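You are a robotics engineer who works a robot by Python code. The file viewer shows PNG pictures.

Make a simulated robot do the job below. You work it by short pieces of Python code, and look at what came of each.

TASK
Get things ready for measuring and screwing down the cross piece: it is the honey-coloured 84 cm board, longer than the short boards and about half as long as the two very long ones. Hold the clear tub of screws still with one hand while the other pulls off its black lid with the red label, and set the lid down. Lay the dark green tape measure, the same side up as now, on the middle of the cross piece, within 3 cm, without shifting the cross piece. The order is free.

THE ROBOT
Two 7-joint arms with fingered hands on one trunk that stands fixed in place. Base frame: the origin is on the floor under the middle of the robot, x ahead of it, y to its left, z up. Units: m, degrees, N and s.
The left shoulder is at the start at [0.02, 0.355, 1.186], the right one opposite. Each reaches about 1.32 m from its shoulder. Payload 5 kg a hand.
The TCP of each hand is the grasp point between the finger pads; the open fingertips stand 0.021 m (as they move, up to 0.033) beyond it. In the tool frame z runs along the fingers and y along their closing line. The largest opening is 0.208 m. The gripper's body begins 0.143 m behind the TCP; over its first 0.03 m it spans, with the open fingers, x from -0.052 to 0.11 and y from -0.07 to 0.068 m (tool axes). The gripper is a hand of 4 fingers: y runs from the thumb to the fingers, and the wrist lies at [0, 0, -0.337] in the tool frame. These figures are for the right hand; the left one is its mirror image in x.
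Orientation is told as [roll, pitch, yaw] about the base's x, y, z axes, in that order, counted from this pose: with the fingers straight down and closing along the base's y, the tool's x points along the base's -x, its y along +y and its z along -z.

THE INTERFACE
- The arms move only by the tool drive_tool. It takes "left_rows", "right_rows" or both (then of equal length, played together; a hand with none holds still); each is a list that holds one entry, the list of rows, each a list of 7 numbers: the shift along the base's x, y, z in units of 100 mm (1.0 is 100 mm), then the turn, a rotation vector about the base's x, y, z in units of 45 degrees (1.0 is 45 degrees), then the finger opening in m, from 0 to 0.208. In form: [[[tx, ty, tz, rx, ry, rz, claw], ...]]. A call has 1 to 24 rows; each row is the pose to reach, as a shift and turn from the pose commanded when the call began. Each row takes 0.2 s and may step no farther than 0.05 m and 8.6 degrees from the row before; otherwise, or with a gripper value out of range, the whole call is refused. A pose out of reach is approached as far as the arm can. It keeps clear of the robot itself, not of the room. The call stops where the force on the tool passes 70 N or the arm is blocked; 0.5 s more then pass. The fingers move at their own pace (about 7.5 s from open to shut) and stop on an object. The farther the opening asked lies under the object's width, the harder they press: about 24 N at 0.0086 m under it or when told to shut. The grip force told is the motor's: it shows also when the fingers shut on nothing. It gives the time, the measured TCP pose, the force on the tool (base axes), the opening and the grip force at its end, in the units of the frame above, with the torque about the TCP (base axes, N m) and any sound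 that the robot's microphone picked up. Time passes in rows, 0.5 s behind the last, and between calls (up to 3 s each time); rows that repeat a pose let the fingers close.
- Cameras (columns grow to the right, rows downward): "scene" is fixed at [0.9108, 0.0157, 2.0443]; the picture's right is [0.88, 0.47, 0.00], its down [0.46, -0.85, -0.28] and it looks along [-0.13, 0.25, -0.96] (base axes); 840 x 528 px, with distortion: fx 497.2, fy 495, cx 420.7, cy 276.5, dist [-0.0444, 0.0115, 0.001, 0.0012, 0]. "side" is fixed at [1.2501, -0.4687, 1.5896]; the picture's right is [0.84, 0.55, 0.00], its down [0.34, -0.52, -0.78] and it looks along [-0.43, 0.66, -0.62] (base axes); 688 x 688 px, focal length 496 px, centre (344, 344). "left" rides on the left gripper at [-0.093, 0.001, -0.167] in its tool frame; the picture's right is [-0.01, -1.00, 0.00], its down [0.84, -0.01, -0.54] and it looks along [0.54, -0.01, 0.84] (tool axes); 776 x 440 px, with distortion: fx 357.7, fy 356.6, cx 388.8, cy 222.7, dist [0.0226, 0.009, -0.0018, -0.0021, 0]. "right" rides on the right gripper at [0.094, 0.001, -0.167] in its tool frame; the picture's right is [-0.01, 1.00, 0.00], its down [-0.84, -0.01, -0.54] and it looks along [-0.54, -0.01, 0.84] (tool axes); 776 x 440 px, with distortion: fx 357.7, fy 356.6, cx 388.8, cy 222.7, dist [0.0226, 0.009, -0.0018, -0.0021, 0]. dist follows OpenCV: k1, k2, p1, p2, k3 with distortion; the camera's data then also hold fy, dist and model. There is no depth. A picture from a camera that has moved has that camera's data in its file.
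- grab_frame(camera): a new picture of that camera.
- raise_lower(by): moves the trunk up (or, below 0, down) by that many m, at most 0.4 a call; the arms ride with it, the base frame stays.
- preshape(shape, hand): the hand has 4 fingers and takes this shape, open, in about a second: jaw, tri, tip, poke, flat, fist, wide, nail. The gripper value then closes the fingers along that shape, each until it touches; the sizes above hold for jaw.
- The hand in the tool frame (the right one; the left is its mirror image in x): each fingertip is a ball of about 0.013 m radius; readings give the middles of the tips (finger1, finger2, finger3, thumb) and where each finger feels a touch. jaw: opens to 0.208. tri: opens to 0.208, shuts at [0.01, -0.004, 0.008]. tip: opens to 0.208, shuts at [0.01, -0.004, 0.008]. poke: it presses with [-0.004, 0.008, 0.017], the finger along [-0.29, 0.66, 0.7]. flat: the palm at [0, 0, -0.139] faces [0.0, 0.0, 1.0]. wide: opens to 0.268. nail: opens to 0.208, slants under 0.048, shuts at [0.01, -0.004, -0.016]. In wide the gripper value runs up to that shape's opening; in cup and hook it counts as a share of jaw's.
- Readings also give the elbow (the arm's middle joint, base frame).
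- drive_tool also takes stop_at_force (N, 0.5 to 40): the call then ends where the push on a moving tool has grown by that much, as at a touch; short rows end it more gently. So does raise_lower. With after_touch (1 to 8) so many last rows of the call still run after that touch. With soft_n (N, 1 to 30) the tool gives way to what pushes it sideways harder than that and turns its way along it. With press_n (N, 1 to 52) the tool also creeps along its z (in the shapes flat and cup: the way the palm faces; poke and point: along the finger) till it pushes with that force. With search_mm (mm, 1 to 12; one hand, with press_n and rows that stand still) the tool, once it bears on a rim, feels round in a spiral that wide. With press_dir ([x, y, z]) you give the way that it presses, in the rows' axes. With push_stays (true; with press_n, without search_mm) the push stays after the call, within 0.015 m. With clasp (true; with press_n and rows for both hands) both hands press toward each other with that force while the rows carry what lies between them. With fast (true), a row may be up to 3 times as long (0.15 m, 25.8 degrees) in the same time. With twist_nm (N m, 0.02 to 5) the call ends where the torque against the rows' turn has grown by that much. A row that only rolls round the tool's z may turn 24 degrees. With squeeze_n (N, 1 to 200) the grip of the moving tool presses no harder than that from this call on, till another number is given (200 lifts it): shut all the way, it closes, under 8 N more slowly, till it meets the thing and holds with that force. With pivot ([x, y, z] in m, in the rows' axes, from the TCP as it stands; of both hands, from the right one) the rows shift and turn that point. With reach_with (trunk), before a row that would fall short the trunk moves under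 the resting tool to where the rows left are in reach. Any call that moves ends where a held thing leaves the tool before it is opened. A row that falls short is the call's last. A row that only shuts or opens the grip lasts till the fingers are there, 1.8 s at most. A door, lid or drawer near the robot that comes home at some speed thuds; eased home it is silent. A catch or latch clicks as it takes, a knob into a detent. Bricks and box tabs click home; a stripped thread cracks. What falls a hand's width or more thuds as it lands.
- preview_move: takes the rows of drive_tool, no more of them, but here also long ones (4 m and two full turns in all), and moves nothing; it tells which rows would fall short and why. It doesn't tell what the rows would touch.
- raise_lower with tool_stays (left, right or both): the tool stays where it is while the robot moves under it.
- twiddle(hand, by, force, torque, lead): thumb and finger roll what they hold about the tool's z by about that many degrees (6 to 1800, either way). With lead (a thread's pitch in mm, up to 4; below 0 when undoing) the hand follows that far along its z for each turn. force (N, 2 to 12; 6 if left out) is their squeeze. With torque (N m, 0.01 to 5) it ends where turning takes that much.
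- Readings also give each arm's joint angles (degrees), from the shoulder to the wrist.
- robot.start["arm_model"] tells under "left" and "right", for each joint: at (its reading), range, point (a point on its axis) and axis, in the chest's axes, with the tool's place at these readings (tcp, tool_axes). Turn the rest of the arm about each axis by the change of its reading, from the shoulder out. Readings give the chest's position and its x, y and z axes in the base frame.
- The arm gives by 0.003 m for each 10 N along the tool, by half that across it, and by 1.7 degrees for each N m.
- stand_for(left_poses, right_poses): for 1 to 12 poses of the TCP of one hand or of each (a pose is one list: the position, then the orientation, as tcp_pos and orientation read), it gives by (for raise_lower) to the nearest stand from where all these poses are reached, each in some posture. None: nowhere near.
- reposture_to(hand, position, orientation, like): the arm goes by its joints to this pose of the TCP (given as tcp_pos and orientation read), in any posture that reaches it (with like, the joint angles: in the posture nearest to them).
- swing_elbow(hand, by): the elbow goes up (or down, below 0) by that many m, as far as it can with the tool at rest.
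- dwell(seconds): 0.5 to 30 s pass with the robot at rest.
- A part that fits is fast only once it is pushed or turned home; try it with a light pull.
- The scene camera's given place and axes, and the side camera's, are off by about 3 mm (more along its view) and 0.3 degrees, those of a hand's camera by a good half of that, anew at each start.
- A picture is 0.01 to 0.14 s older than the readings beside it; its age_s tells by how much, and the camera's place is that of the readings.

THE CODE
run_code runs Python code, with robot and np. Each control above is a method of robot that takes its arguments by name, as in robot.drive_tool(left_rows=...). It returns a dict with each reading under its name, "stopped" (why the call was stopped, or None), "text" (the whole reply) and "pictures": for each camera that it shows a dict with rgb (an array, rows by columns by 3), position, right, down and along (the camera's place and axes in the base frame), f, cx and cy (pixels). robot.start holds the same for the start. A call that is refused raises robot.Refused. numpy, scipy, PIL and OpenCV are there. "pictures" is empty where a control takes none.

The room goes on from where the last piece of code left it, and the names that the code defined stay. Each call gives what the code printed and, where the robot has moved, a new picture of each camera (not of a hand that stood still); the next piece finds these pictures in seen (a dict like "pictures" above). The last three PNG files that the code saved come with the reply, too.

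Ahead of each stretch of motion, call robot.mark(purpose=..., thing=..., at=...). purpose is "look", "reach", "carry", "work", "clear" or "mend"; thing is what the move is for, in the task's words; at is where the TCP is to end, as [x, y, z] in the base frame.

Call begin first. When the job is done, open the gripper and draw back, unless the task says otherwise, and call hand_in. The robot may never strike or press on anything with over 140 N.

Request:
begin()

```text
The code runs in /workdir/runs/start0.
time: 0.0
left_tcp_pos: [0.6847, 0.5501, 1.0444]
left_orientation: [0.1, 0.0, 11.0]
left_ft_force: [0.7, 1.0, -0.5]
left_moment: [-0.01, 0.02, -0.01]
left_gripper_width: 0.2077
left_finger_force: 0.1
left_shape: jaw
left_fingertips: [[-0.0296, 0.1169, 0.0085], [0.0296, 0.1171, 0.0079], [0.0286, -0.117, 0.0079], [-0.0285, -0.117, 0.0081]]
left_joint angles: [-35.8, 131.3, 33.8, 94.8, -58.0, 78.8, -53.2]
left_elbow: [0.2514, 0.7216, 1.4512]
right_tcp_pos: [0.4492, -0.1291, 1.0726]
right_orientation: [0.1, 0.0, 10.8]
right_ft_force: [0.5, -0.2, 0.4]
right_moment: [0.02, -0.01, 0.03]
right_gripper_width: 0.2082
right_finger_force: 0.0
right_shape: jaw
right_fingertips: [[0.029, 0.1162, 0.0086], [-0.0291, 0.1156, 0.0091], [-0.0294, -0.1168, 0.0093], [0.0285, -0.1175, 0.0078]]
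right_joint angles: [116.4, 32.8, -88.7, 123.0, -62.9, 90.9, 169.8]
right_elbow: [0.4234, -0.5978, 1.3847]
trunk travel left (down, up): [-0.564, 0.057]
chest position: [-0.0, 0.0006, 1.1862]
chest axes: [[1.0, 0.0, -0.0011], [0.0, 1.0, 0.0], [0.0011, 0.0, 1.0]]
at 0 s; pictures: scene, right, left, side
```

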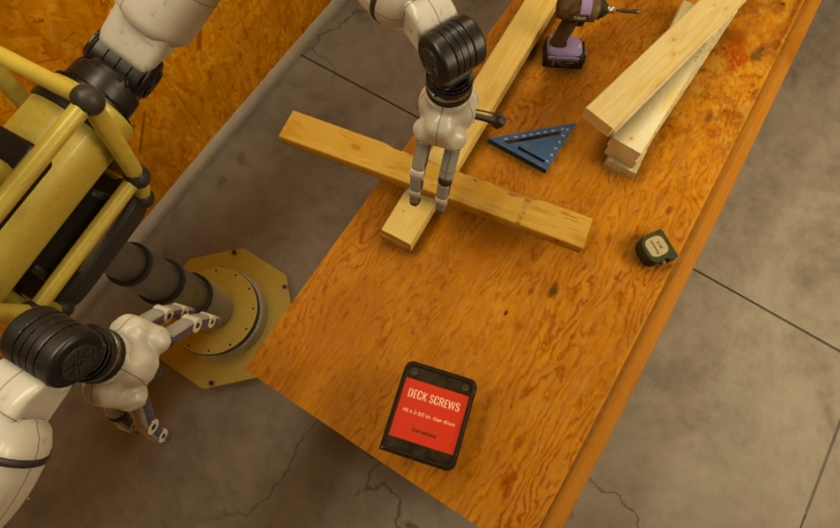

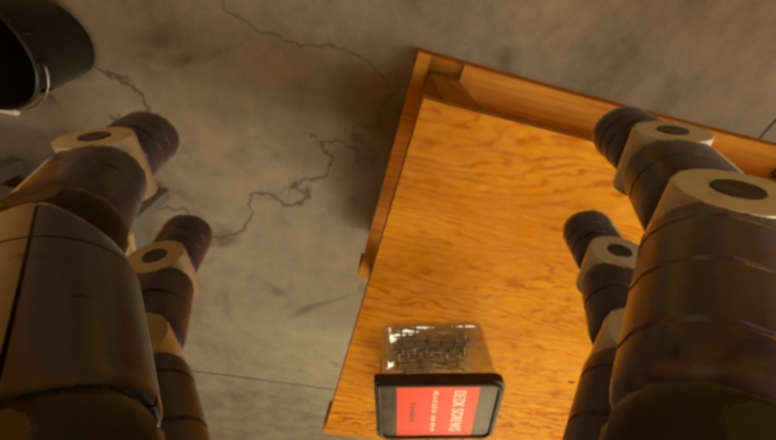

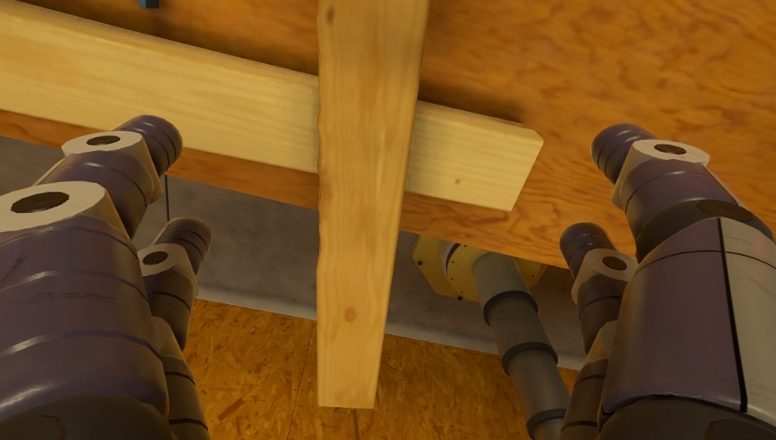

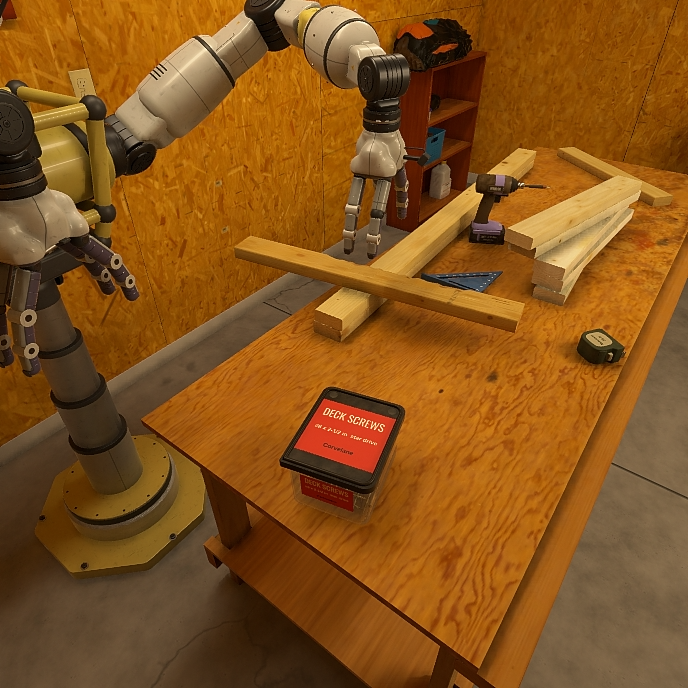

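```python
import cv2, numpy as np
from PIL import Image
S=robot.start
print(S.keys())
for k,p in S['pictures'].items():
    print(k,{a:(b if a!='rgb' else b.shape) for a,b in p.items()})
print(S['arm_model'])
def crop(p,box,sc,name):
    im=Image.fromarray(np.asarray(p['rgb']).astype(np.uint8)).crop(box)
    im=im.resize((int(im.width*sc),int(im.height*sc)),Image.BICUBIC); im.save(name)
P=S['pictures']
crop(P['scene'],(360,345,500,485),6,'a.png')
crop(P['side'],(260,370,420,540),6,'b.png')
crop(P['right'],(340,300,540,440),5,'c.png')
```

```text
dict_keys(['stopped', 'text', 'time', 'left_tcp_pos', 'left_orientation', 'left_ft_force', 'left_moment', 'left_gripper_width', 'left_finger_force', 'left_shape', 'left_fingertips', 'left_joint angles', 'left_elbow', 'right_tcp_pos', 'right_orientation', 'right_ft_force', 'right_moment', 'right_gripper_width', 'right_finger_force', 'right_shape', 'right_fingertips', 'right_joint angles', 'right_elbow', 'trunk travel left (down, up)', 'chest position', 'chest axes', 'pictures', 'arm_model'])
scene {'position': array([0.9108, 0.0157, 2.0443]), 'right': array([0.8805, 0.4741, 0.    ]), 'down': array([ 0.4553, -0.8457, -0.2784]), 'along': array([-0.132 ,  0.2452, -0.9605]), 'f': 497.2, 'cx': 420.7, 'cy': 276.5, 'fy': 495.0, 'dist': array([-0.0444,  0.0115,  0.001 ,  0.0012,  0.    ]), 'model': 'radial', 'age_s': 0.034, 'rgb': (528, 840, 3)}
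right {'position': array([ 0.3564, -0.1455,  1.2397]), 'right': array([-1.762e-01,  9.844e-01,  5.000e-04]), 'down': array([0.8299, 0.1482, 0.5379]), 'along': array([ 0.5294,  0.0952, -0.8429]), 'f': 357.7, 'cx': 388.8, 'cy': 222.7, 'fy': 356.6, 'dist': array([ 0.0226,  0.009 , -0.0018, -0.0021,  0.    ]), 'model': 'radial', 'age_s': 0.021, 'rgb': (440, 776, 3)}
left {'position': array([0.7765, 0.5699, 1.2098]), 'right': array([ 0.2043, -0.9789,  0.0014]), 'down': array([-0.8246, -0.1714,  0.5392]), 'along': array([-0.5276, -0.1113, -0.8422]), 'f': 357.7, 'cx': 388.8, 'cy': 222.7, 'fy': 356.6, 'dist': array([ 0.0226,  0.009 , -0.0018, -0.0021,  0.    ]), 'model': 'radial', 'age_s': 0.049, 'rgb': (440, 776, 3)}
side {'position': array([ 1.2501, -0.4687,  1.5896]), 'right': array([0.8372, 0.547 , 0.    ]), 'down': array([ 0.3401, -0.5206, -0.7831]), 'along': array([-0.4284,  0.6556, -0.6218]), 'f': 496.2, 'cx': 344.0, 'cy': 344.0, 'age_s': 0.019, 'rgb': (688, 688, 3)}
{'left': {'at': [-35.84, 131.31, 33.76, 94.77, -57.98, 78.82, -53.16], 'range': [[-66.0, 170.0], [-23.0, 147.0], [-147.0, 147.0], [2.0, 144.0], [-164.0, 164.0], [-115.0, 115.0], [-172.0, 172.0]], 'point': [[0.02, 0.2686, 0.0], [0.02, 0.3553, 0.0], [0.0791, 0.4702, 0.0818], [0.2511, 0.7245, 0.2672], [0.4012, 0.6867, 0.2576], [0.6837, 0.5498, 0.196], [0.6838, 0.5498, 0.141]], 'axis': [[0.0, -1.0, 0.0], [0.8107, 0.0, -0.5855], [-0.3865, -0.7511, -0.5352], [0.0848, 0.5489, -0.8316], [-0.883, 0.4281, 0.1925], [0.4364, 0.8998, 0.0008], [-0.0016, -0.0001, 1.0]], 'slides': [False, False, False, False, False, False, False], 'tcp': [0.6842, 0.5498, -0.1411], 'tool_axes': [[-0.9817, -0.1903, -0.0016], [-0.1903, 0.9817, -0.0002], [0.0016, 0.0001, -1.0]]}, 'right': {'at': [116.4, 32.76, -88.69, 123.03, -62.92, 90.85, 169.79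], 'range': [[-66.0, 170.0], [-23.0, 147.0], [-147.0, 147.0], [2.0, 144.0], [-164.0, 164.0], [-115.0, 115.0], [-172.0, 172.0]], 'point': [[0.02, -0.2686, 0.0], [0.02, -0.3553, 0.0], [0.1352, -0.4381, 0.0572], [0.4215, -0.5999, 0.2002], [0.4527, -0.4492, 0.2194], [0.4486, -0.1294, 0.2243], [0.4486, -0.1294, 0.1693]], 'axis': [[0.0, -1.0, 0.0], [0.4446, 0.0, -0.8957], [0.7532, -0.5412, 0.3739], [-0.4556, -0.0193, 0.89], [-0.0128, 0.9998, 0.0151], [-0.9999, -0.0128, -0.0007], [0.0007, 0.0002, -1.0]], 'slides': [False, False, False, False, False, False, False], 'tcp': [0.4488, -0.1293, -0.1129], 'tool_axes': [[-0.9818, -0.1898, -0.0007], [-0.1898, 0.9818, 0.0001], [0.0007, 0.0002, -1.0]]}}
at 0 s; pictures: a.png, b.png, c.png
```

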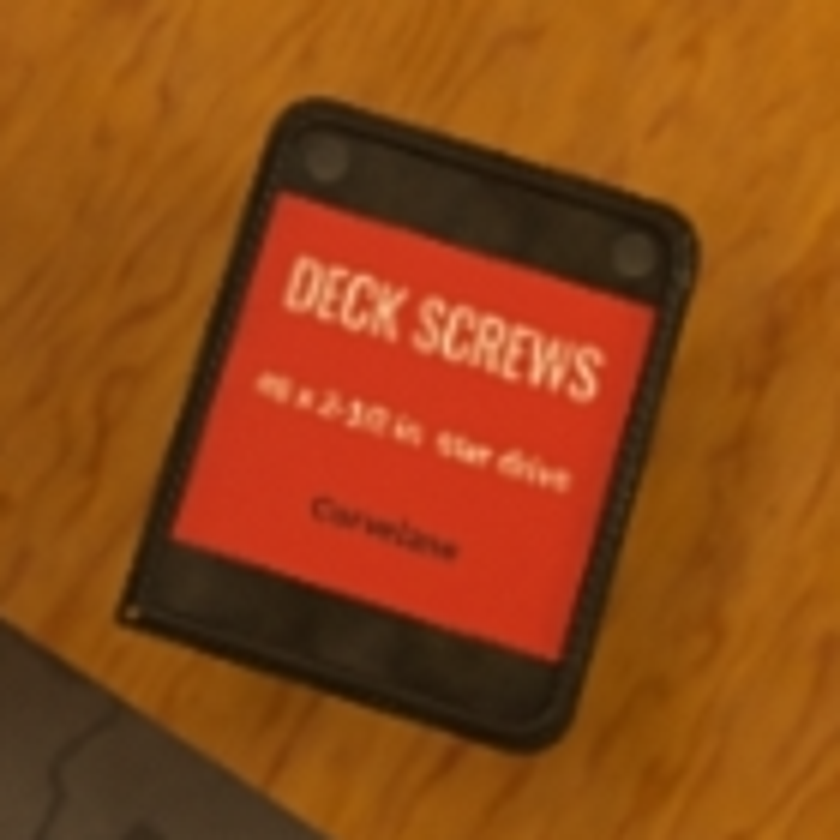

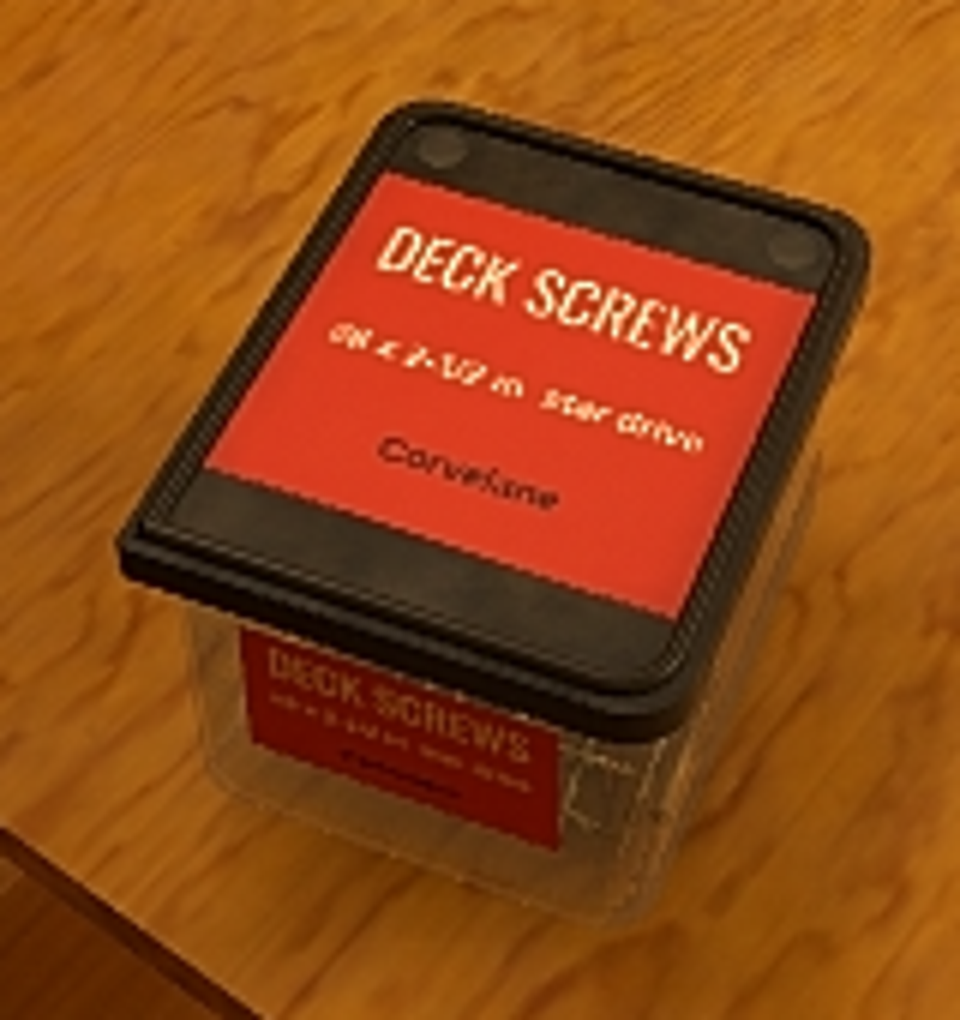

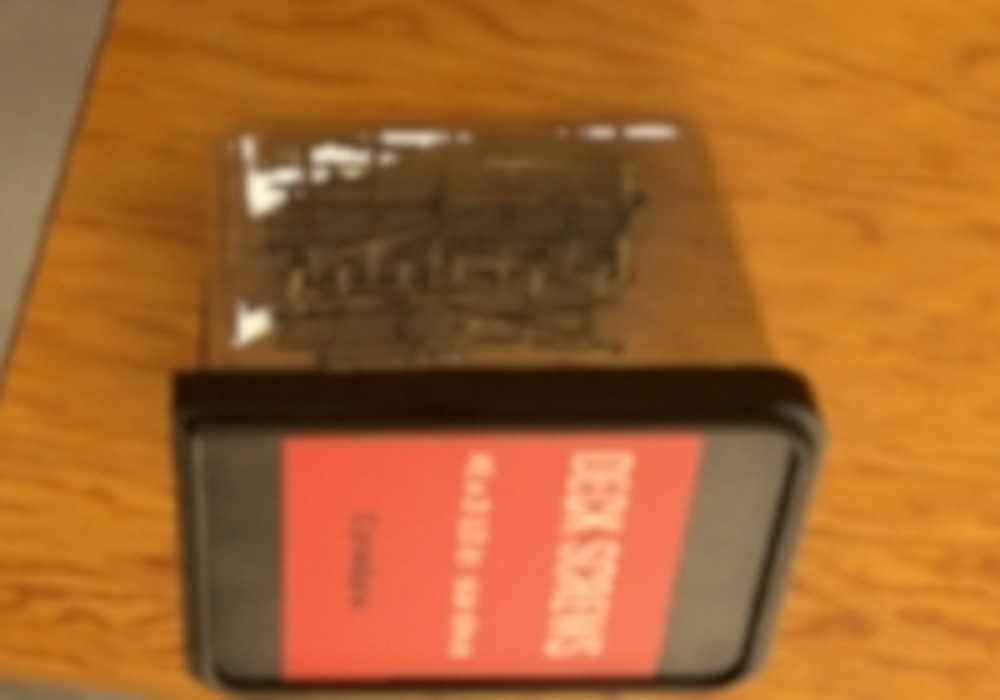

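```python
def Kof(p): return np.array([[p['f'],0,p['cx']],[0,p.get('fy',p['f']),p['cy']],[0,0,1.]])
def Dof(p): return np.array(p.get('dist',np.zeros(5)),float)
def Rof(p): return np.array([p['right'],p['down'],p['along']],float)
def ray(p,uv):
    n=cv2.undistortPoints(np.array([[uv]],float),Kof(p),Dof(p))[0,0]
    d=Rof(p).T@np.array([n[0],n[1],1.]); return np.array(p['position'],float),d/np.linalg.norm(d)
def proj(p,X):
    X=np.atleast_2d(X); c=(Rof(p)@(X-p['position']).T).T
    return cv2.projectPoints(c,np.zeros(3),np.zeros(3),Kof(p),Dof(p))[0][:,0]
def tri(*obs):
    A=np.zeros((3,3));b=np.zeros(3)
    for p,uv in obs:
        o,d=ray(p,uv);M=np.eye(3)-np.outer(d,d);A+=M;b+=M@o
    X=np.linalg.solve(A,b)
    return X.round(4),[ (proj(p,X)[0]-uv).round(1).tolist() for p,uv in obs]
def onz(p,uv,z):
    o,d=ray(p,uv);return o+d*(z-o[2])/d[2]
def un(box,sc,x,y): return (box[0]+(x+.5)/sc-.5,box[1]+(y+.5)/sc-.5)
a=lambda x,y:(P['scene'],un((360,345),6,x,y))
b=lambda x,y:(P['side'],un((260,370),6,x,y))
c=lambda x,y:(P['right'],un((340,300),5,x,y))
print('label')
print(tri(a(282,191),b(387,170),c(703,435)))
print(tri(a(657,307),b(817,295),c(660,677)))
print(tri(a(556,661),b(678,620),c(281,679)))
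print(tri(a(171,540),b(203,467),c(281,435)))
print(tri(a(282,191),b(387,170)))
print(tri(a(657,307),b(817,295)))
print(tri(a(556,661),b(678,620)))
print(tri(a(171,540),b(203,467)))
print('sharp corner',tri(a(116,622),b(117,541),c(172,412)))
print('table corner',tri((P['scene'],(246,367)),(P['side'],(141.5,419)),(P['right'],(423,97))))
crop(P['scene'],(620,215,700,285),10,'a.png')
crop(P['side'],(560,310,645,380),10,'b.png')
crop(P['scene'],(260,90,620,270),3.5,'c.png')
```

```text
label
(array([0.8391, 0.0855, 0.9078]), [[0.8, -0.6], [-1.2, 0.5], [0.0, 0.6]])
(array([0.9816, 0.1149, 0.9061]), [[0.6, -1.0], [-1.0, 0.6], [-0.5, 0.7]])
(array([ 1.0072, -0.0151,  0.9062]), [[0.9, -0.6], [-1.7, 1.1], [0.4, 0.9]])
(array([ 0.8638, -0.0438,  0.9069]), [[0.9, -0.9], [-1.4, 0.6], [-0.4, 0.6]])
(array([0.8399, 0.0847, 0.9103]), [[0.9, -0.2], [-1.1, -0.0]])
(array([0.9825, 0.1128, 0.9101]), [[0.7, -0.1], [-0.9, -0.0]])
(array([ 1.0077, -0.0157,  0.91  ]), [[1.2, -0.1], [-1.5, -0.0]])
(array([ 0.8649, -0.0447,  0.9101]), [[1.0, -0.2], [-1.3, -0.0]])
sharp corner (array([ 0.8598, -0.0784,  0.906 ]), [[0.7, -1.0], [-1.4, 0.9], [-0.1, 0.9]])
table corner (array([ 0.4578, -0.0817,  0.7736]), [[-0.0, -0.5], [-1.1, 0.8], [1.1, 1.4]])
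at 0 s; pictures: a.png, b.png, c.png
```

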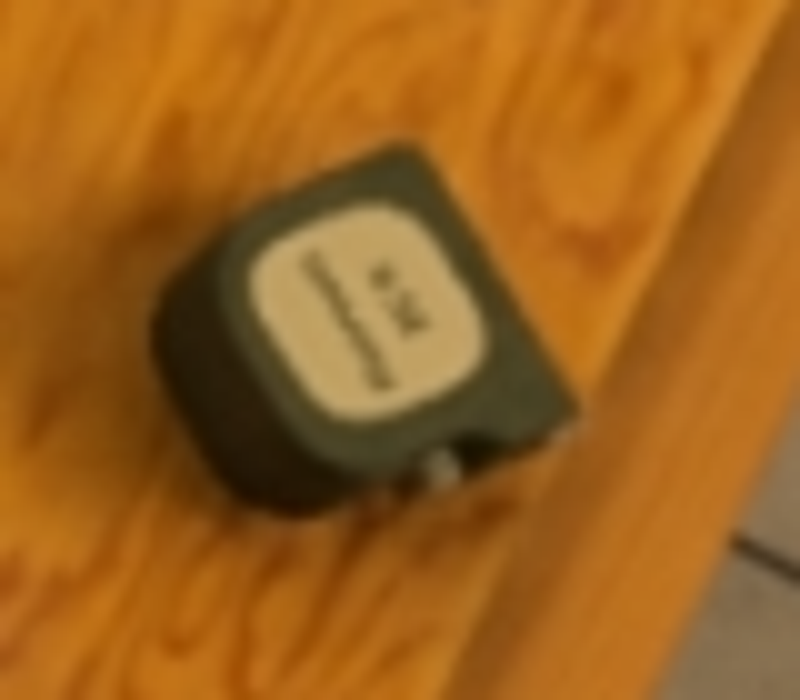

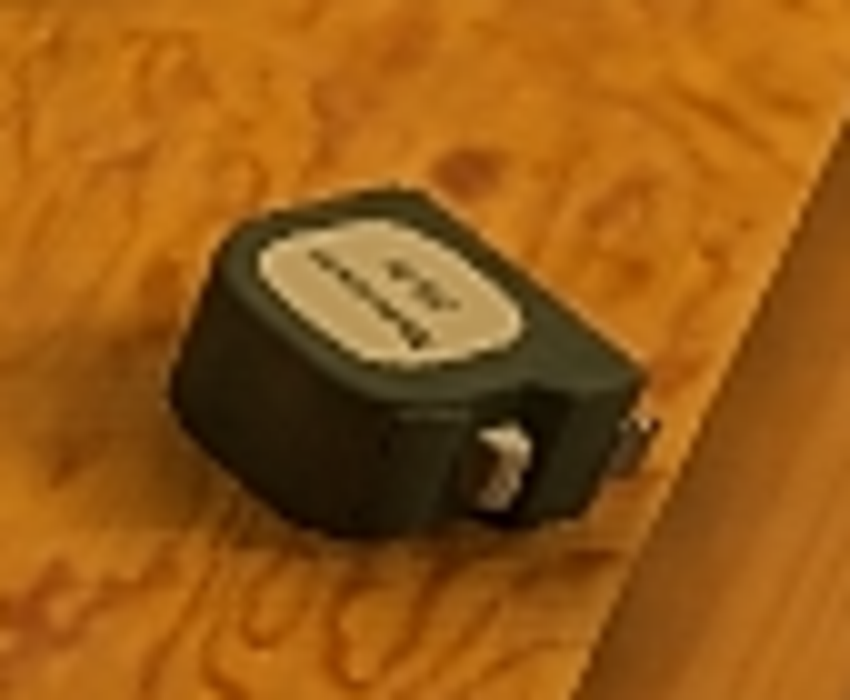

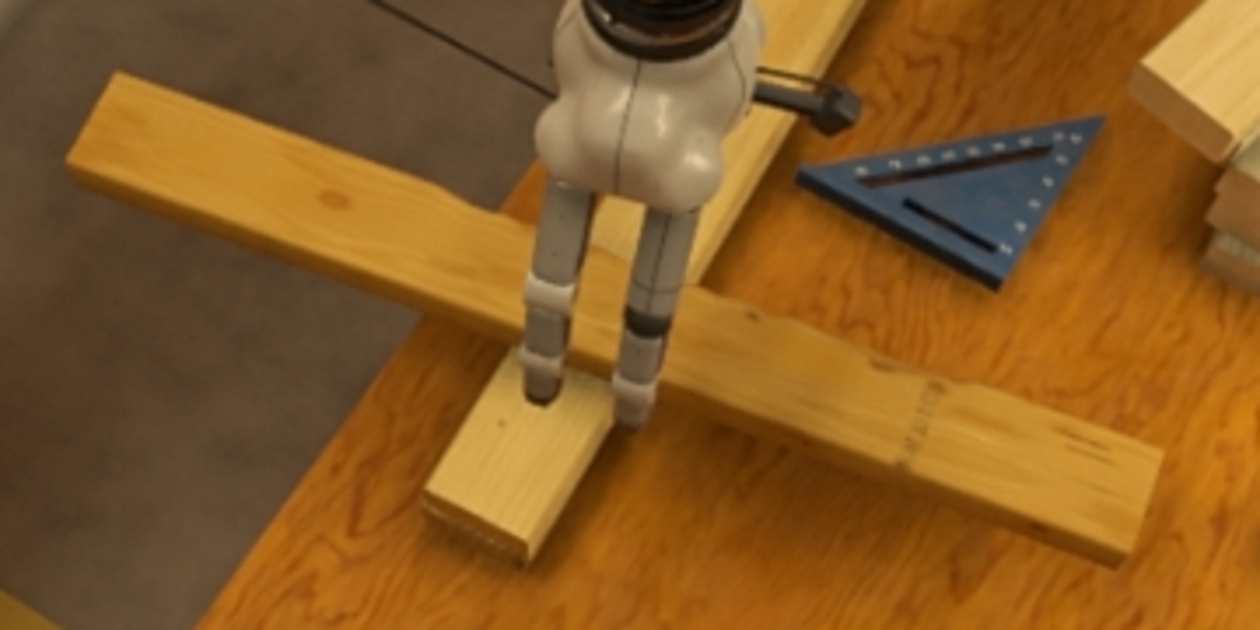

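```python
crop(P['side'],(220,220,540,350),4,'a.png')
crop(P['left'],(280,0,580,440),2.5,'b.png')
crop(P['side'],(440,130,688,320),4,'c.png')
a=lambda x,y:(P['scene'],un((620,215),10,x,y))
b=lambda x,y:(P['side'],un((560,310),10,x,y))
print('tape label c',tri(a(368,310),b(390,292)))
print('tape corner',tri(a(408,142),b(408,186)))
print('tape corner2',tri(a(580,412),b(646,372)))
print('knot',tri((P['scene'],(553,291)),(P['side'],(492,377))))
```

```text
tape label c (array([1.2459, 0.6909, 0.8334]), [[0.5, -0.0], [-0.6, 0.0]])
tape corner (array([1.2397, 0.7419, 0.8318]), [[0.8, -0.0], [-0.9, 0.1]])
tape corner2 (array([1.3047, 0.6905, 0.8341]), [[0.5, -0.0], [-0.5, 0.0]])
knot (array([1.0628, 0.4673, 0.7846]), [[0.4, -0.0], [-0.5, -0.0]])
at 0 s; pictures: a.png, b.png, c.png
```

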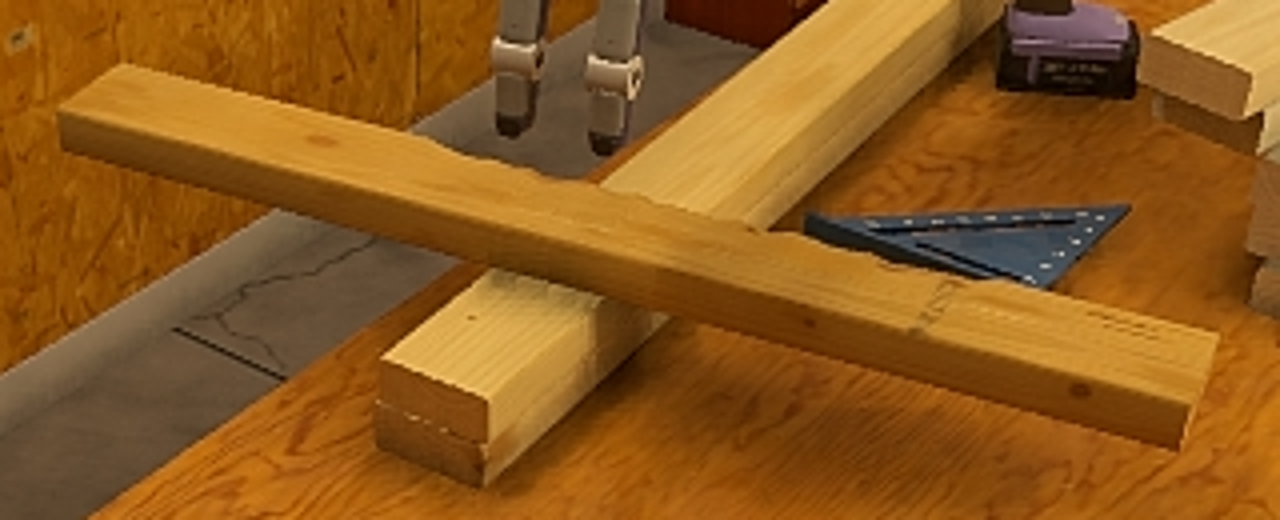

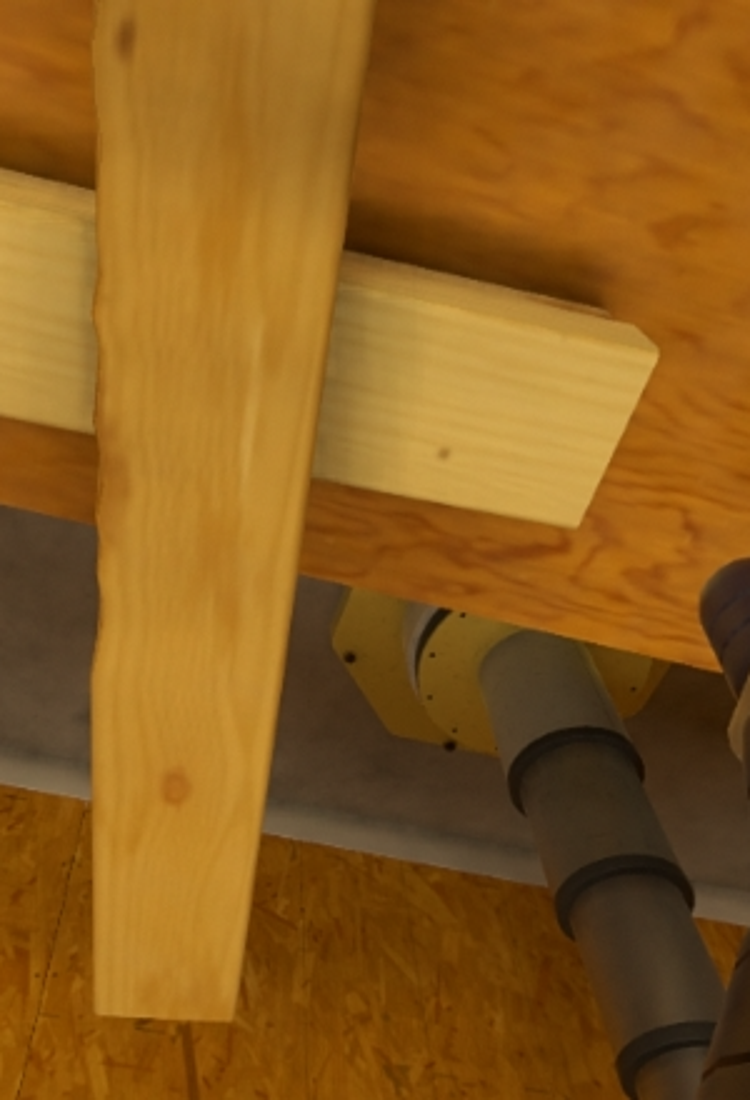

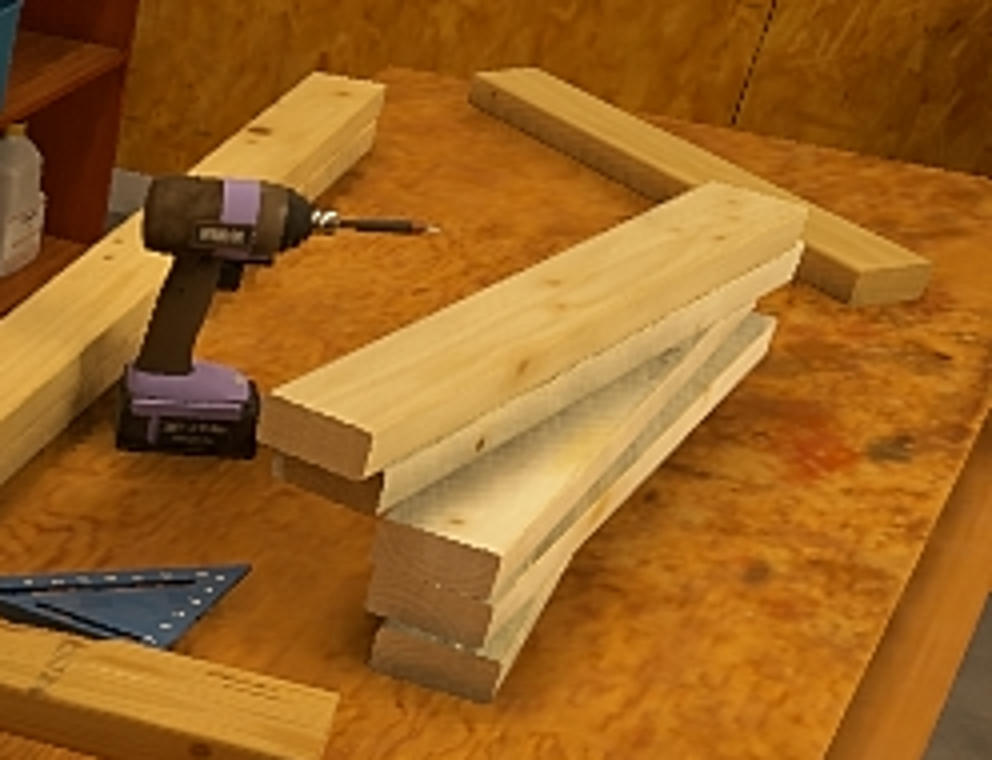

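```python
a=lambda x,y:(P['scene'],un((260,90),3.5,x,y))
b=lambda x,y:(P['side'],un((220,220),4,x,y))
c=lambda x,y:(P['left'],un((280,0),2.5,x,y))
C=[tri(a(117,71),b(122,62),c(97,1016)),tri(a(67,159),b(58,107),c(234,1021)),tri(a(1130,553),b(1192,406)),tri(a(1163,451),b(1220,334))]
for x in C: print(x)
print(tri(a(117,71),b(122,62)),tri(a(67,159),b(58,107)))
CP=np.array([x[0] for x in C]);print(CP.mean(0),np.linalg.norm(CP[0]-CP[3]),np.linalg.norm(CP[1]-CP[2]))
print('knot',tri(a(334,199),b(320,141),c(175,789)),tri(a(334,199),b(320,141)))
print('small knot',tri(a(501,424),b(472,317),c(444,454)),tri(a(501,424),b(472,317)))
print('long end',tri(a(424,488),b(381,358),c(577,528)),tri(a(528,542),b(489,400),c(659,352)))
print('knot2',tri(a(753,317),c(126,38)))
d=lambda x,y:un((440,130),4,x,y)
F=[onz(P['side'],d(*q),0.82) for q in [(472,75),(535,67),(930,263),(860,272)]]
print(np.round(F,3),np.linalg.norm(F[0]-F[3]),np.linalg.norm(F[1]-F[2]))
for z in (0.89,0.895,0.90):
    Q=np.array([onz(*a(*q),z) for q in [(117,71),(67,159),(1130,553),(1163,451)]]);print(z,Q.mean(0),np.linalg.norm(Q[0]-Q[3]),np.linalg.norm(Q[1]-Q[2]))
    Q=np.array([onz(*b(*q),z) for q in [(122,62),(58,107),(1192,406),(1220,334)]]);print(z,Q.mean(0),np.linalg.norm(Q[0]-Q[3]),np.linalg.norm(Q[1]-Q[2]))
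```

```text
(array([0.2247, 0.5634, 0.8922]), [[0.3, -0.9], [-0.2, 0.0], [1.3, -0.8]])
(array([0.2345, 0.4795, 0.8922]), [[0.6, -0.7], [-0.5, 0.1], [0.8, -0.4]])
(array([1.0693, 0.5642, 0.8942]), [[0.7, -0.0], [-0.7, 0.0]])
(array([1.0598, 0.6466, 0.8962]), [[0.8, -0.0], [-0.8, 0.1]])
(array([0.2278, 0.56  , 0.8946]), [[0.3, -0.0], [-0.3, -0.0]]) (array([0.237 , 0.477 , 0.8946]), [[0.6, -0.1], [-0.6, -0.1]])
[0.647075 0.563425 0.8937  ] 0.8392438560990483 0.8390882730678579
knot (array([0.4307, 0.5461, 0.8909]), [[0.5, -1.0], [-0.4, 0.3], [1.3, -0.3]]) (array([0.4336, 0.5421, 0.8945]), [[0.6, -0.1], [-0.5, -0.0]])
small knot (array([0.6218, 0.4584, 0.8534]), [[0.8, -1.1], [-0.6, 0.6], [1.4, 0.1]]) (array([0.6245, 0.454 , 0.8587]), [[0.8, -0.1], [-0.8, -0.0]])
long end (array([0.5974, 0.3866, 0.8527]), [[1.0, -0.8], [-0.9, 0.4], [0.9, 0.2]]) (array([0.6838, 0.3857, 0.8526]), [[0.6, -1.0], [-0.5, 0.7], [1.5, 0.2]])
knot2 (array([0.7505, 0.6121, 0.8742]), [[0.3, 0.1], [0.0, 1.3]])
[[0.753 2.226 0.82 ]
 [0.811 2.302 0.82 ]
 [1.297 1.863 0.82 ]
 [1.241 1.799 0.82 ]] 0.6482569333791369 0.6547113140409708
0.89 [0.6461393  0.56350837 0.89      ] 0.8390540505721045 0.8399287549447749
0.89 [0.64575152 0.57025886 0.89      ] 0.8428512857476566 0.842201797940632
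0.895 [0.64728571 0.56113547 0.895     ] 0.8354195792450141 0.8362904947223683
0.895 [0.65007076 0.56283348 0.895     ] 0.8368274772446002 0.8361826312886833
0.9 [0.64843213 0.55876257 0.9       ] 0.8317851079179238 0.832652234499962
0.9 [0.65439   0.5554081 0.9      ] 0.8308036687415438 0.8301634646367346
at 0 s; pictures: none, as the robot has not moved
```

```python
from scipy.spatial.transform import Rotation as Rot
R0=np.diag([-1.,1,-1])
def ori2R(o): return Rot.from_euler('xyz',o,degrees=True).as_matrix()@R0
def R2ori(R): return Rot.from_matrix(R@R0.T).as_euler('xyz',degrees=True)
print(ori2R(S['left_orientation']).T.round(3))
for yaw in (-38,0,15,52):
    for tilt in (0,20,35,50,65):
        o=[0,-tilt,yaw]
        try:
            r=robot.stand_for(left_poses=[[1.247,0.695,0.805]+o])
            print(yaw,tilt,ori2R(o)[:,2].round(2),r['text'])
        except Exception as e: print(yaw,tilt,e)
crop(P['side'],(0,180,160,390),5,'a.png')
crop(P['side'],(320,110,450,270),6,'b.png')
crop(P['scene'],(70,280,240,460),5,'c.png')
```

```text
[[-0.982 -0.191  0.   ]
 [-0.191  0.982  0.002]
 [-0.     0.002 -1.   ]]
-38 0 [ 0.  0. -1.] by: None
-38 20 [ 0.27 -0.21 -0.94] by: None
-38 35 [ 0.45 -0.35 -0.82] by: None
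-38 50 [ 0.6  -0.47 -0.64] by: None
-38 65 [ 0.71 -0.56 -0.42] by: None
0 0 [ 0.  0. -1.] by: None
0 20 [ 0.34  0.   -0.94] by: None
0 35 [ 0.57  0.   -0.82] by: None
0 50 [ 0.77  0.   -0.64] by: None
0 65 [ 0.91  0.   -0.42] by: None
15 0 [ 0.  0. -1.] by: None
15 20 [ 0.33  0.09 -0.94] by: None
15 35 [ 0.55  0.15 -0.82] by: None
15 50 [ 0.74  0.2  -0.64] by: None
15 65 [ 0.88  0.23 -0.42] by: -0.5
52 0 [ 0.  0. -1.] by: None
52 20 [ 0.21  0.27 -0.94] by: None
52 35 [ 0.35  0.45 -0.82] by: None
52 50 [ 0.47  0.6  -0.64] by: None
52 65 [ 0.56  0.71 -0.42] by: None
at 0 s; pictures: scene, side, a.png, b.png, c.png
```

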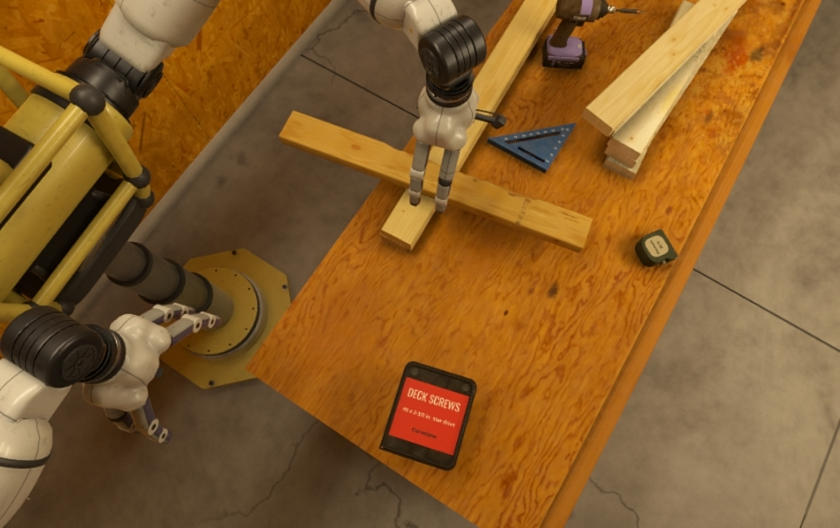

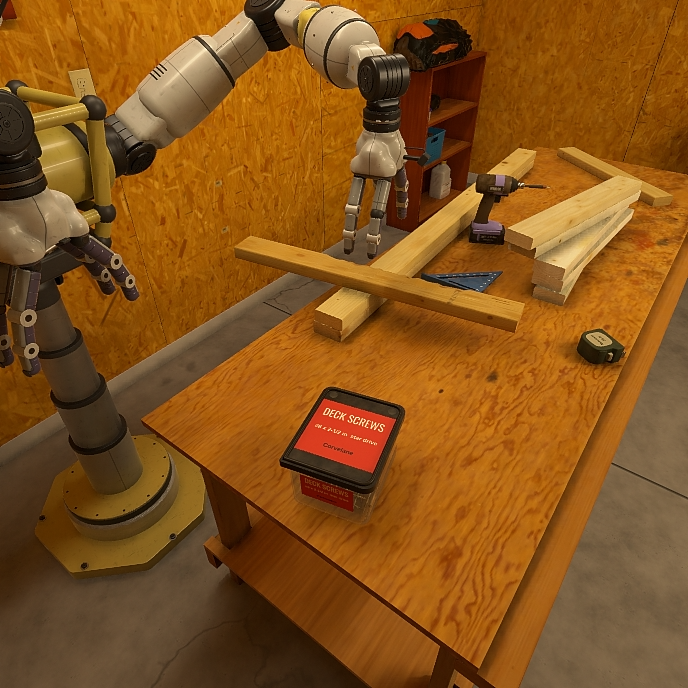

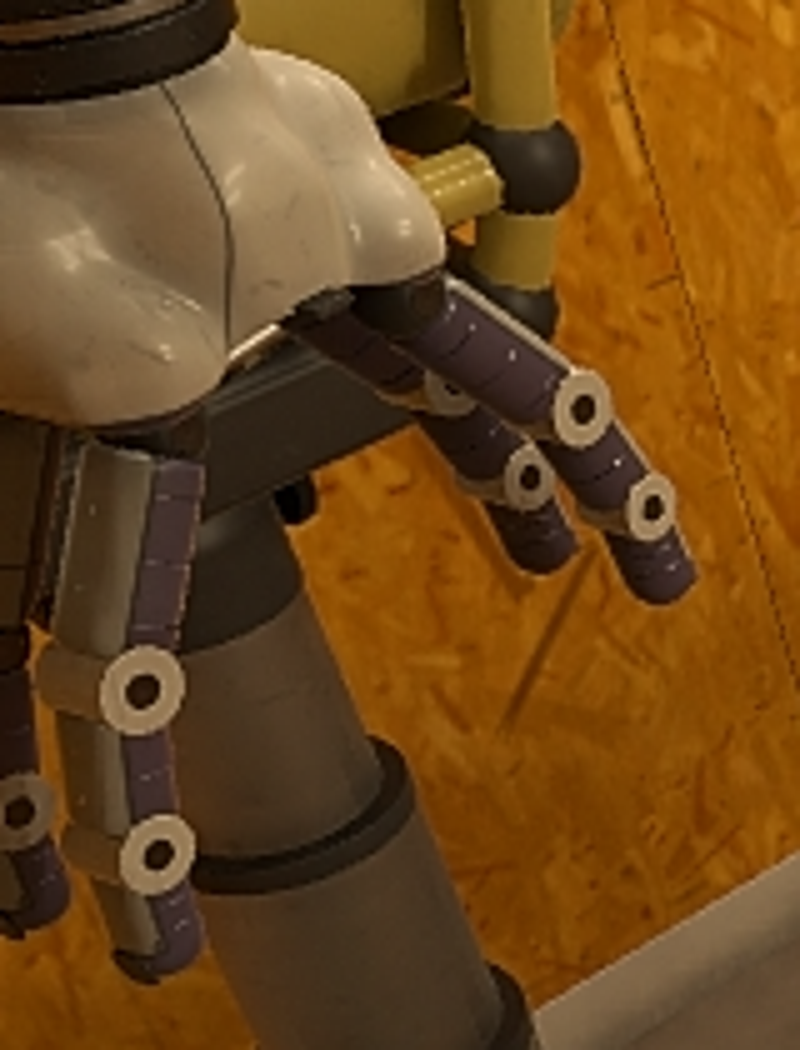

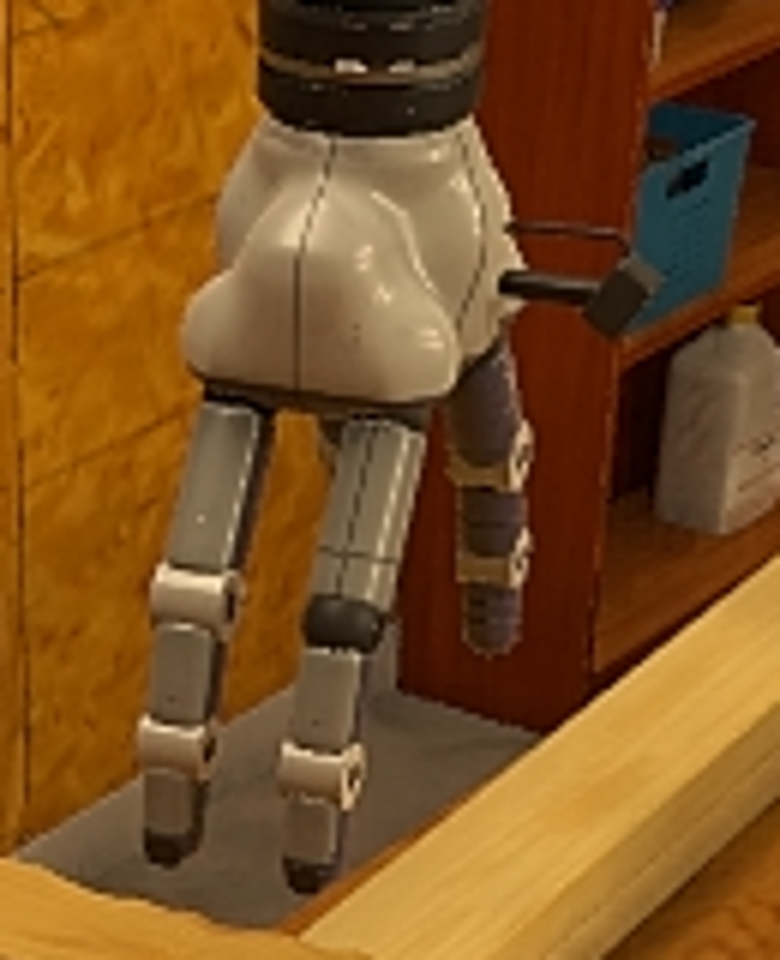

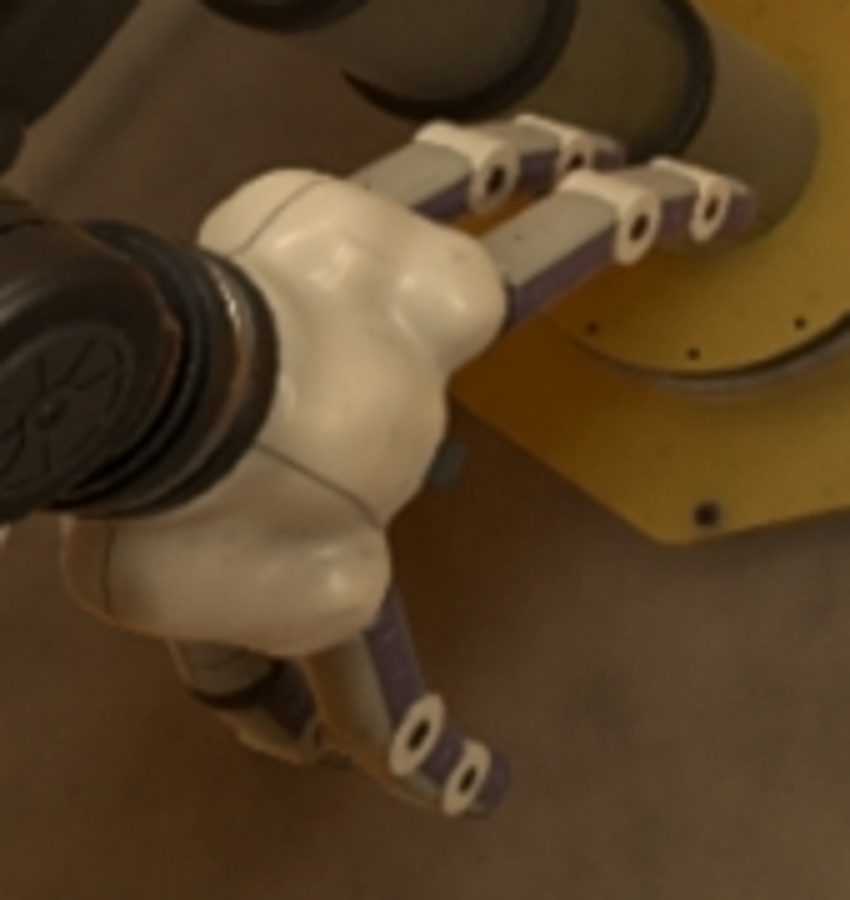

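```python
import time
t=time.time()
for z in (1.15,0.95,0.8,0.6,0.4):
    out=[]
    for x in (1.25,1.29,1.32,1.35,1.40,1.45):
        r=robot.stand_for(left_poses=[[x,0.40,z,0,-88,2]])
        out.append((x,r['by']))
        if r['by'] is None: break
    print(z,out,round(time.time()-t))
```

```text
1.15 [(1.25, 0.0), (1.29, None)] 0
0.95 [(1.25, -0.4), (1.29, -0.5), (1.32, -0.5), (1.35, None)] 1
0.8 [(1.25, -0.5), (1.29, -0.5), (1.32, -0.5), (1.35, -0.5), (1.4, None)] 1
0.6 [(1.25, -0.5), (1.29, -0.5), (1.32, -0.5), (1.35, -0.5), (1.4, None)] 2
0.4 [(1.25, -0.5), (1.29, -0.5), (1.32, -0.5), (1.35, None)] 2
at 0 s; pictures: scene, side
```

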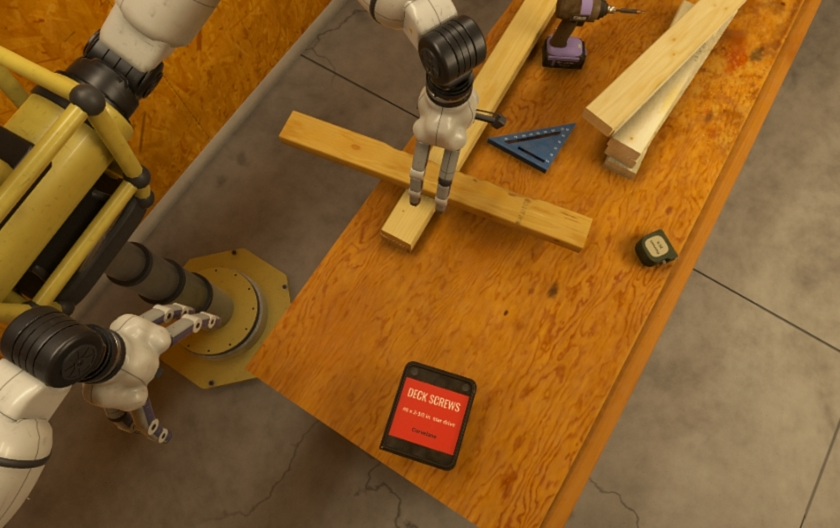

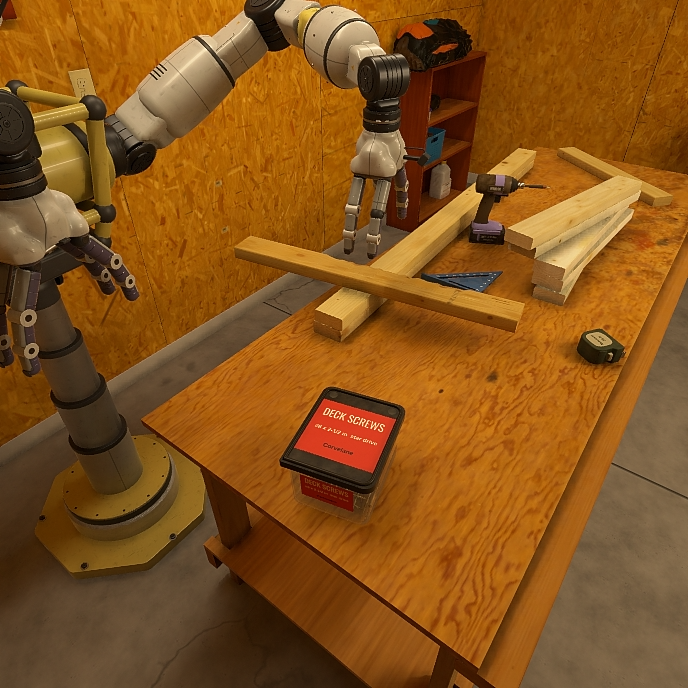

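```python
cur=dict(S)
def pose(h): return np.array(cur[h+'_tcp_pos'],float),ori2R(cur[h+'_orientation'])
def row(h,p,R,w):
    p0,Rc=pose(h)
    return list((np.array(p)-p0)*10)+list(Rot.from_matrix(R@Rc.T).as_rotvec(degrees=True)/45)+[w]
for o in ([0,0,15],[0,-30,15],[0,-45,15],[0,-60,15],[0,-72,15]):
    r=robot.preview_move(left_rows=[[row('left',[1.05,0.65,1.05],ori2R(o),0.15),row('left',[1.247,0.695,0.805],ori2R(o),0.15)]])
    print(o,r['text'],'\n')
print(r.keys())
r=robot.preview_move(left_rows=[[row('left',[x,0.4,1.18],ori2R([0,-88,2]),0.15) for x in (1.1,1.2,1.25,1.28,1.3,1.32,1.34,1.36,1.4,1.5)]])
print(r['text'])
```

```text
[0, 0, 15] left hand would fall short: row 1, 2 (row 1: joint 1, 2 at its end (1 is at the shoulder); short by 0.149 m and 2.0 degrees; no clear posture reaches the last pose from here; with reach_with the robot looks for a place from which the rows are in reach)
left fingertips at the last pose, as now bent (base frame): [[1.244, 0.815, 0.797], [1.188, 0.8, 0.797], [1.249, 0.574, 0.797], [1.305, 0.589, 0.797]] 

[0, -30, 15] left hand would fall short: row 2 (row 2: joint 1, 2 at its end (1 is at the shoulder); short by 0.283 m and 0.0 degrees; no clear posture reaches the last pose from here; with reach_with the robot looks for a place from which the rows are in reach)
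left fingertips at the last pose, as now bent (base frame): [[1.245, 0.815, 0.812], [1.196, 0.802, 0.783], [1.256, 0.576, 0.784], [1.305, 0.589, 0.813]] 

[0, -45, 15] left hand would fall short: row 2 (row 2: joint 1, 2 at its end (1 is at the shoulder); short by 0.206 m and 0.0 degrees; no clear posture reaches the last pose from here; with reach_with the robot looks for a place from which the rows are in reach)
left fingertips at the last pose, as now bent (base frame): [[1.242, 0.815, 0.82], [1.202, 0.804, 0.779], [1.262, 0.578, 0.779], [1.302, 0.588, 0.82]] 

[0, -60, 15] left hand would fall short: row 2 (row 2: joint 1, 2 at its end (1 is at the shoulder); short by 0.182 m and 0.0 degrees; the last pose is in reach with the trunk moved by -0.15 m; with reach_with the robot looks for a place from which the rows are in reach)
left fingertips at the last pose, as now bent (base frame): [[1.237, 0.813, 0.826], [1.209, 0.806, 0.776], [1.269, 0.58, 0.776], [1.297, 0.587, 0.826]] 

[0, -72, 15] left hand would fall short: row 2 (row 2: joint 1, 5 at its end (1 is at the shoulder); short by 0.206 m and 2.0 degrees; the last pose is in reach with the trunk moved by -0.05 m; with reach_with the robot looks for a place from which the rows are in reach)
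left fingertips at the last pose, as now bent (base frame): [[1.233, 0.812, 0.83], [1.215, 0.807, 0.775], [1.275, 0.581, 0.775], [1.293, 0.586, 0.83]] 

dict_keys(['stopped', 'text', 'left hand would fall short', 'left fingertips at the last pose, as now bent (base frame)', 'pictures'])
left hand would fall short: row 1, 2, 3, 4, 5, 6, 7, 8, 9, 10 (row 1: joint 1, 5 at its end (1 is at the shoulder); short by 0.031 m and 7.0 degrees; no clear posture reaches the last pose from here; with reach_with the robot looks for a place from which the rows are in reach)
left fingertips at the last pose, as now bent (base frame): [[1.505, 0.517, 1.209], [1.503, 0.517, 1.151], [1.51, 0.283, 1.151], [1.512, 0.283, 1.209]]
at 0 s; pictures: scene, side
```

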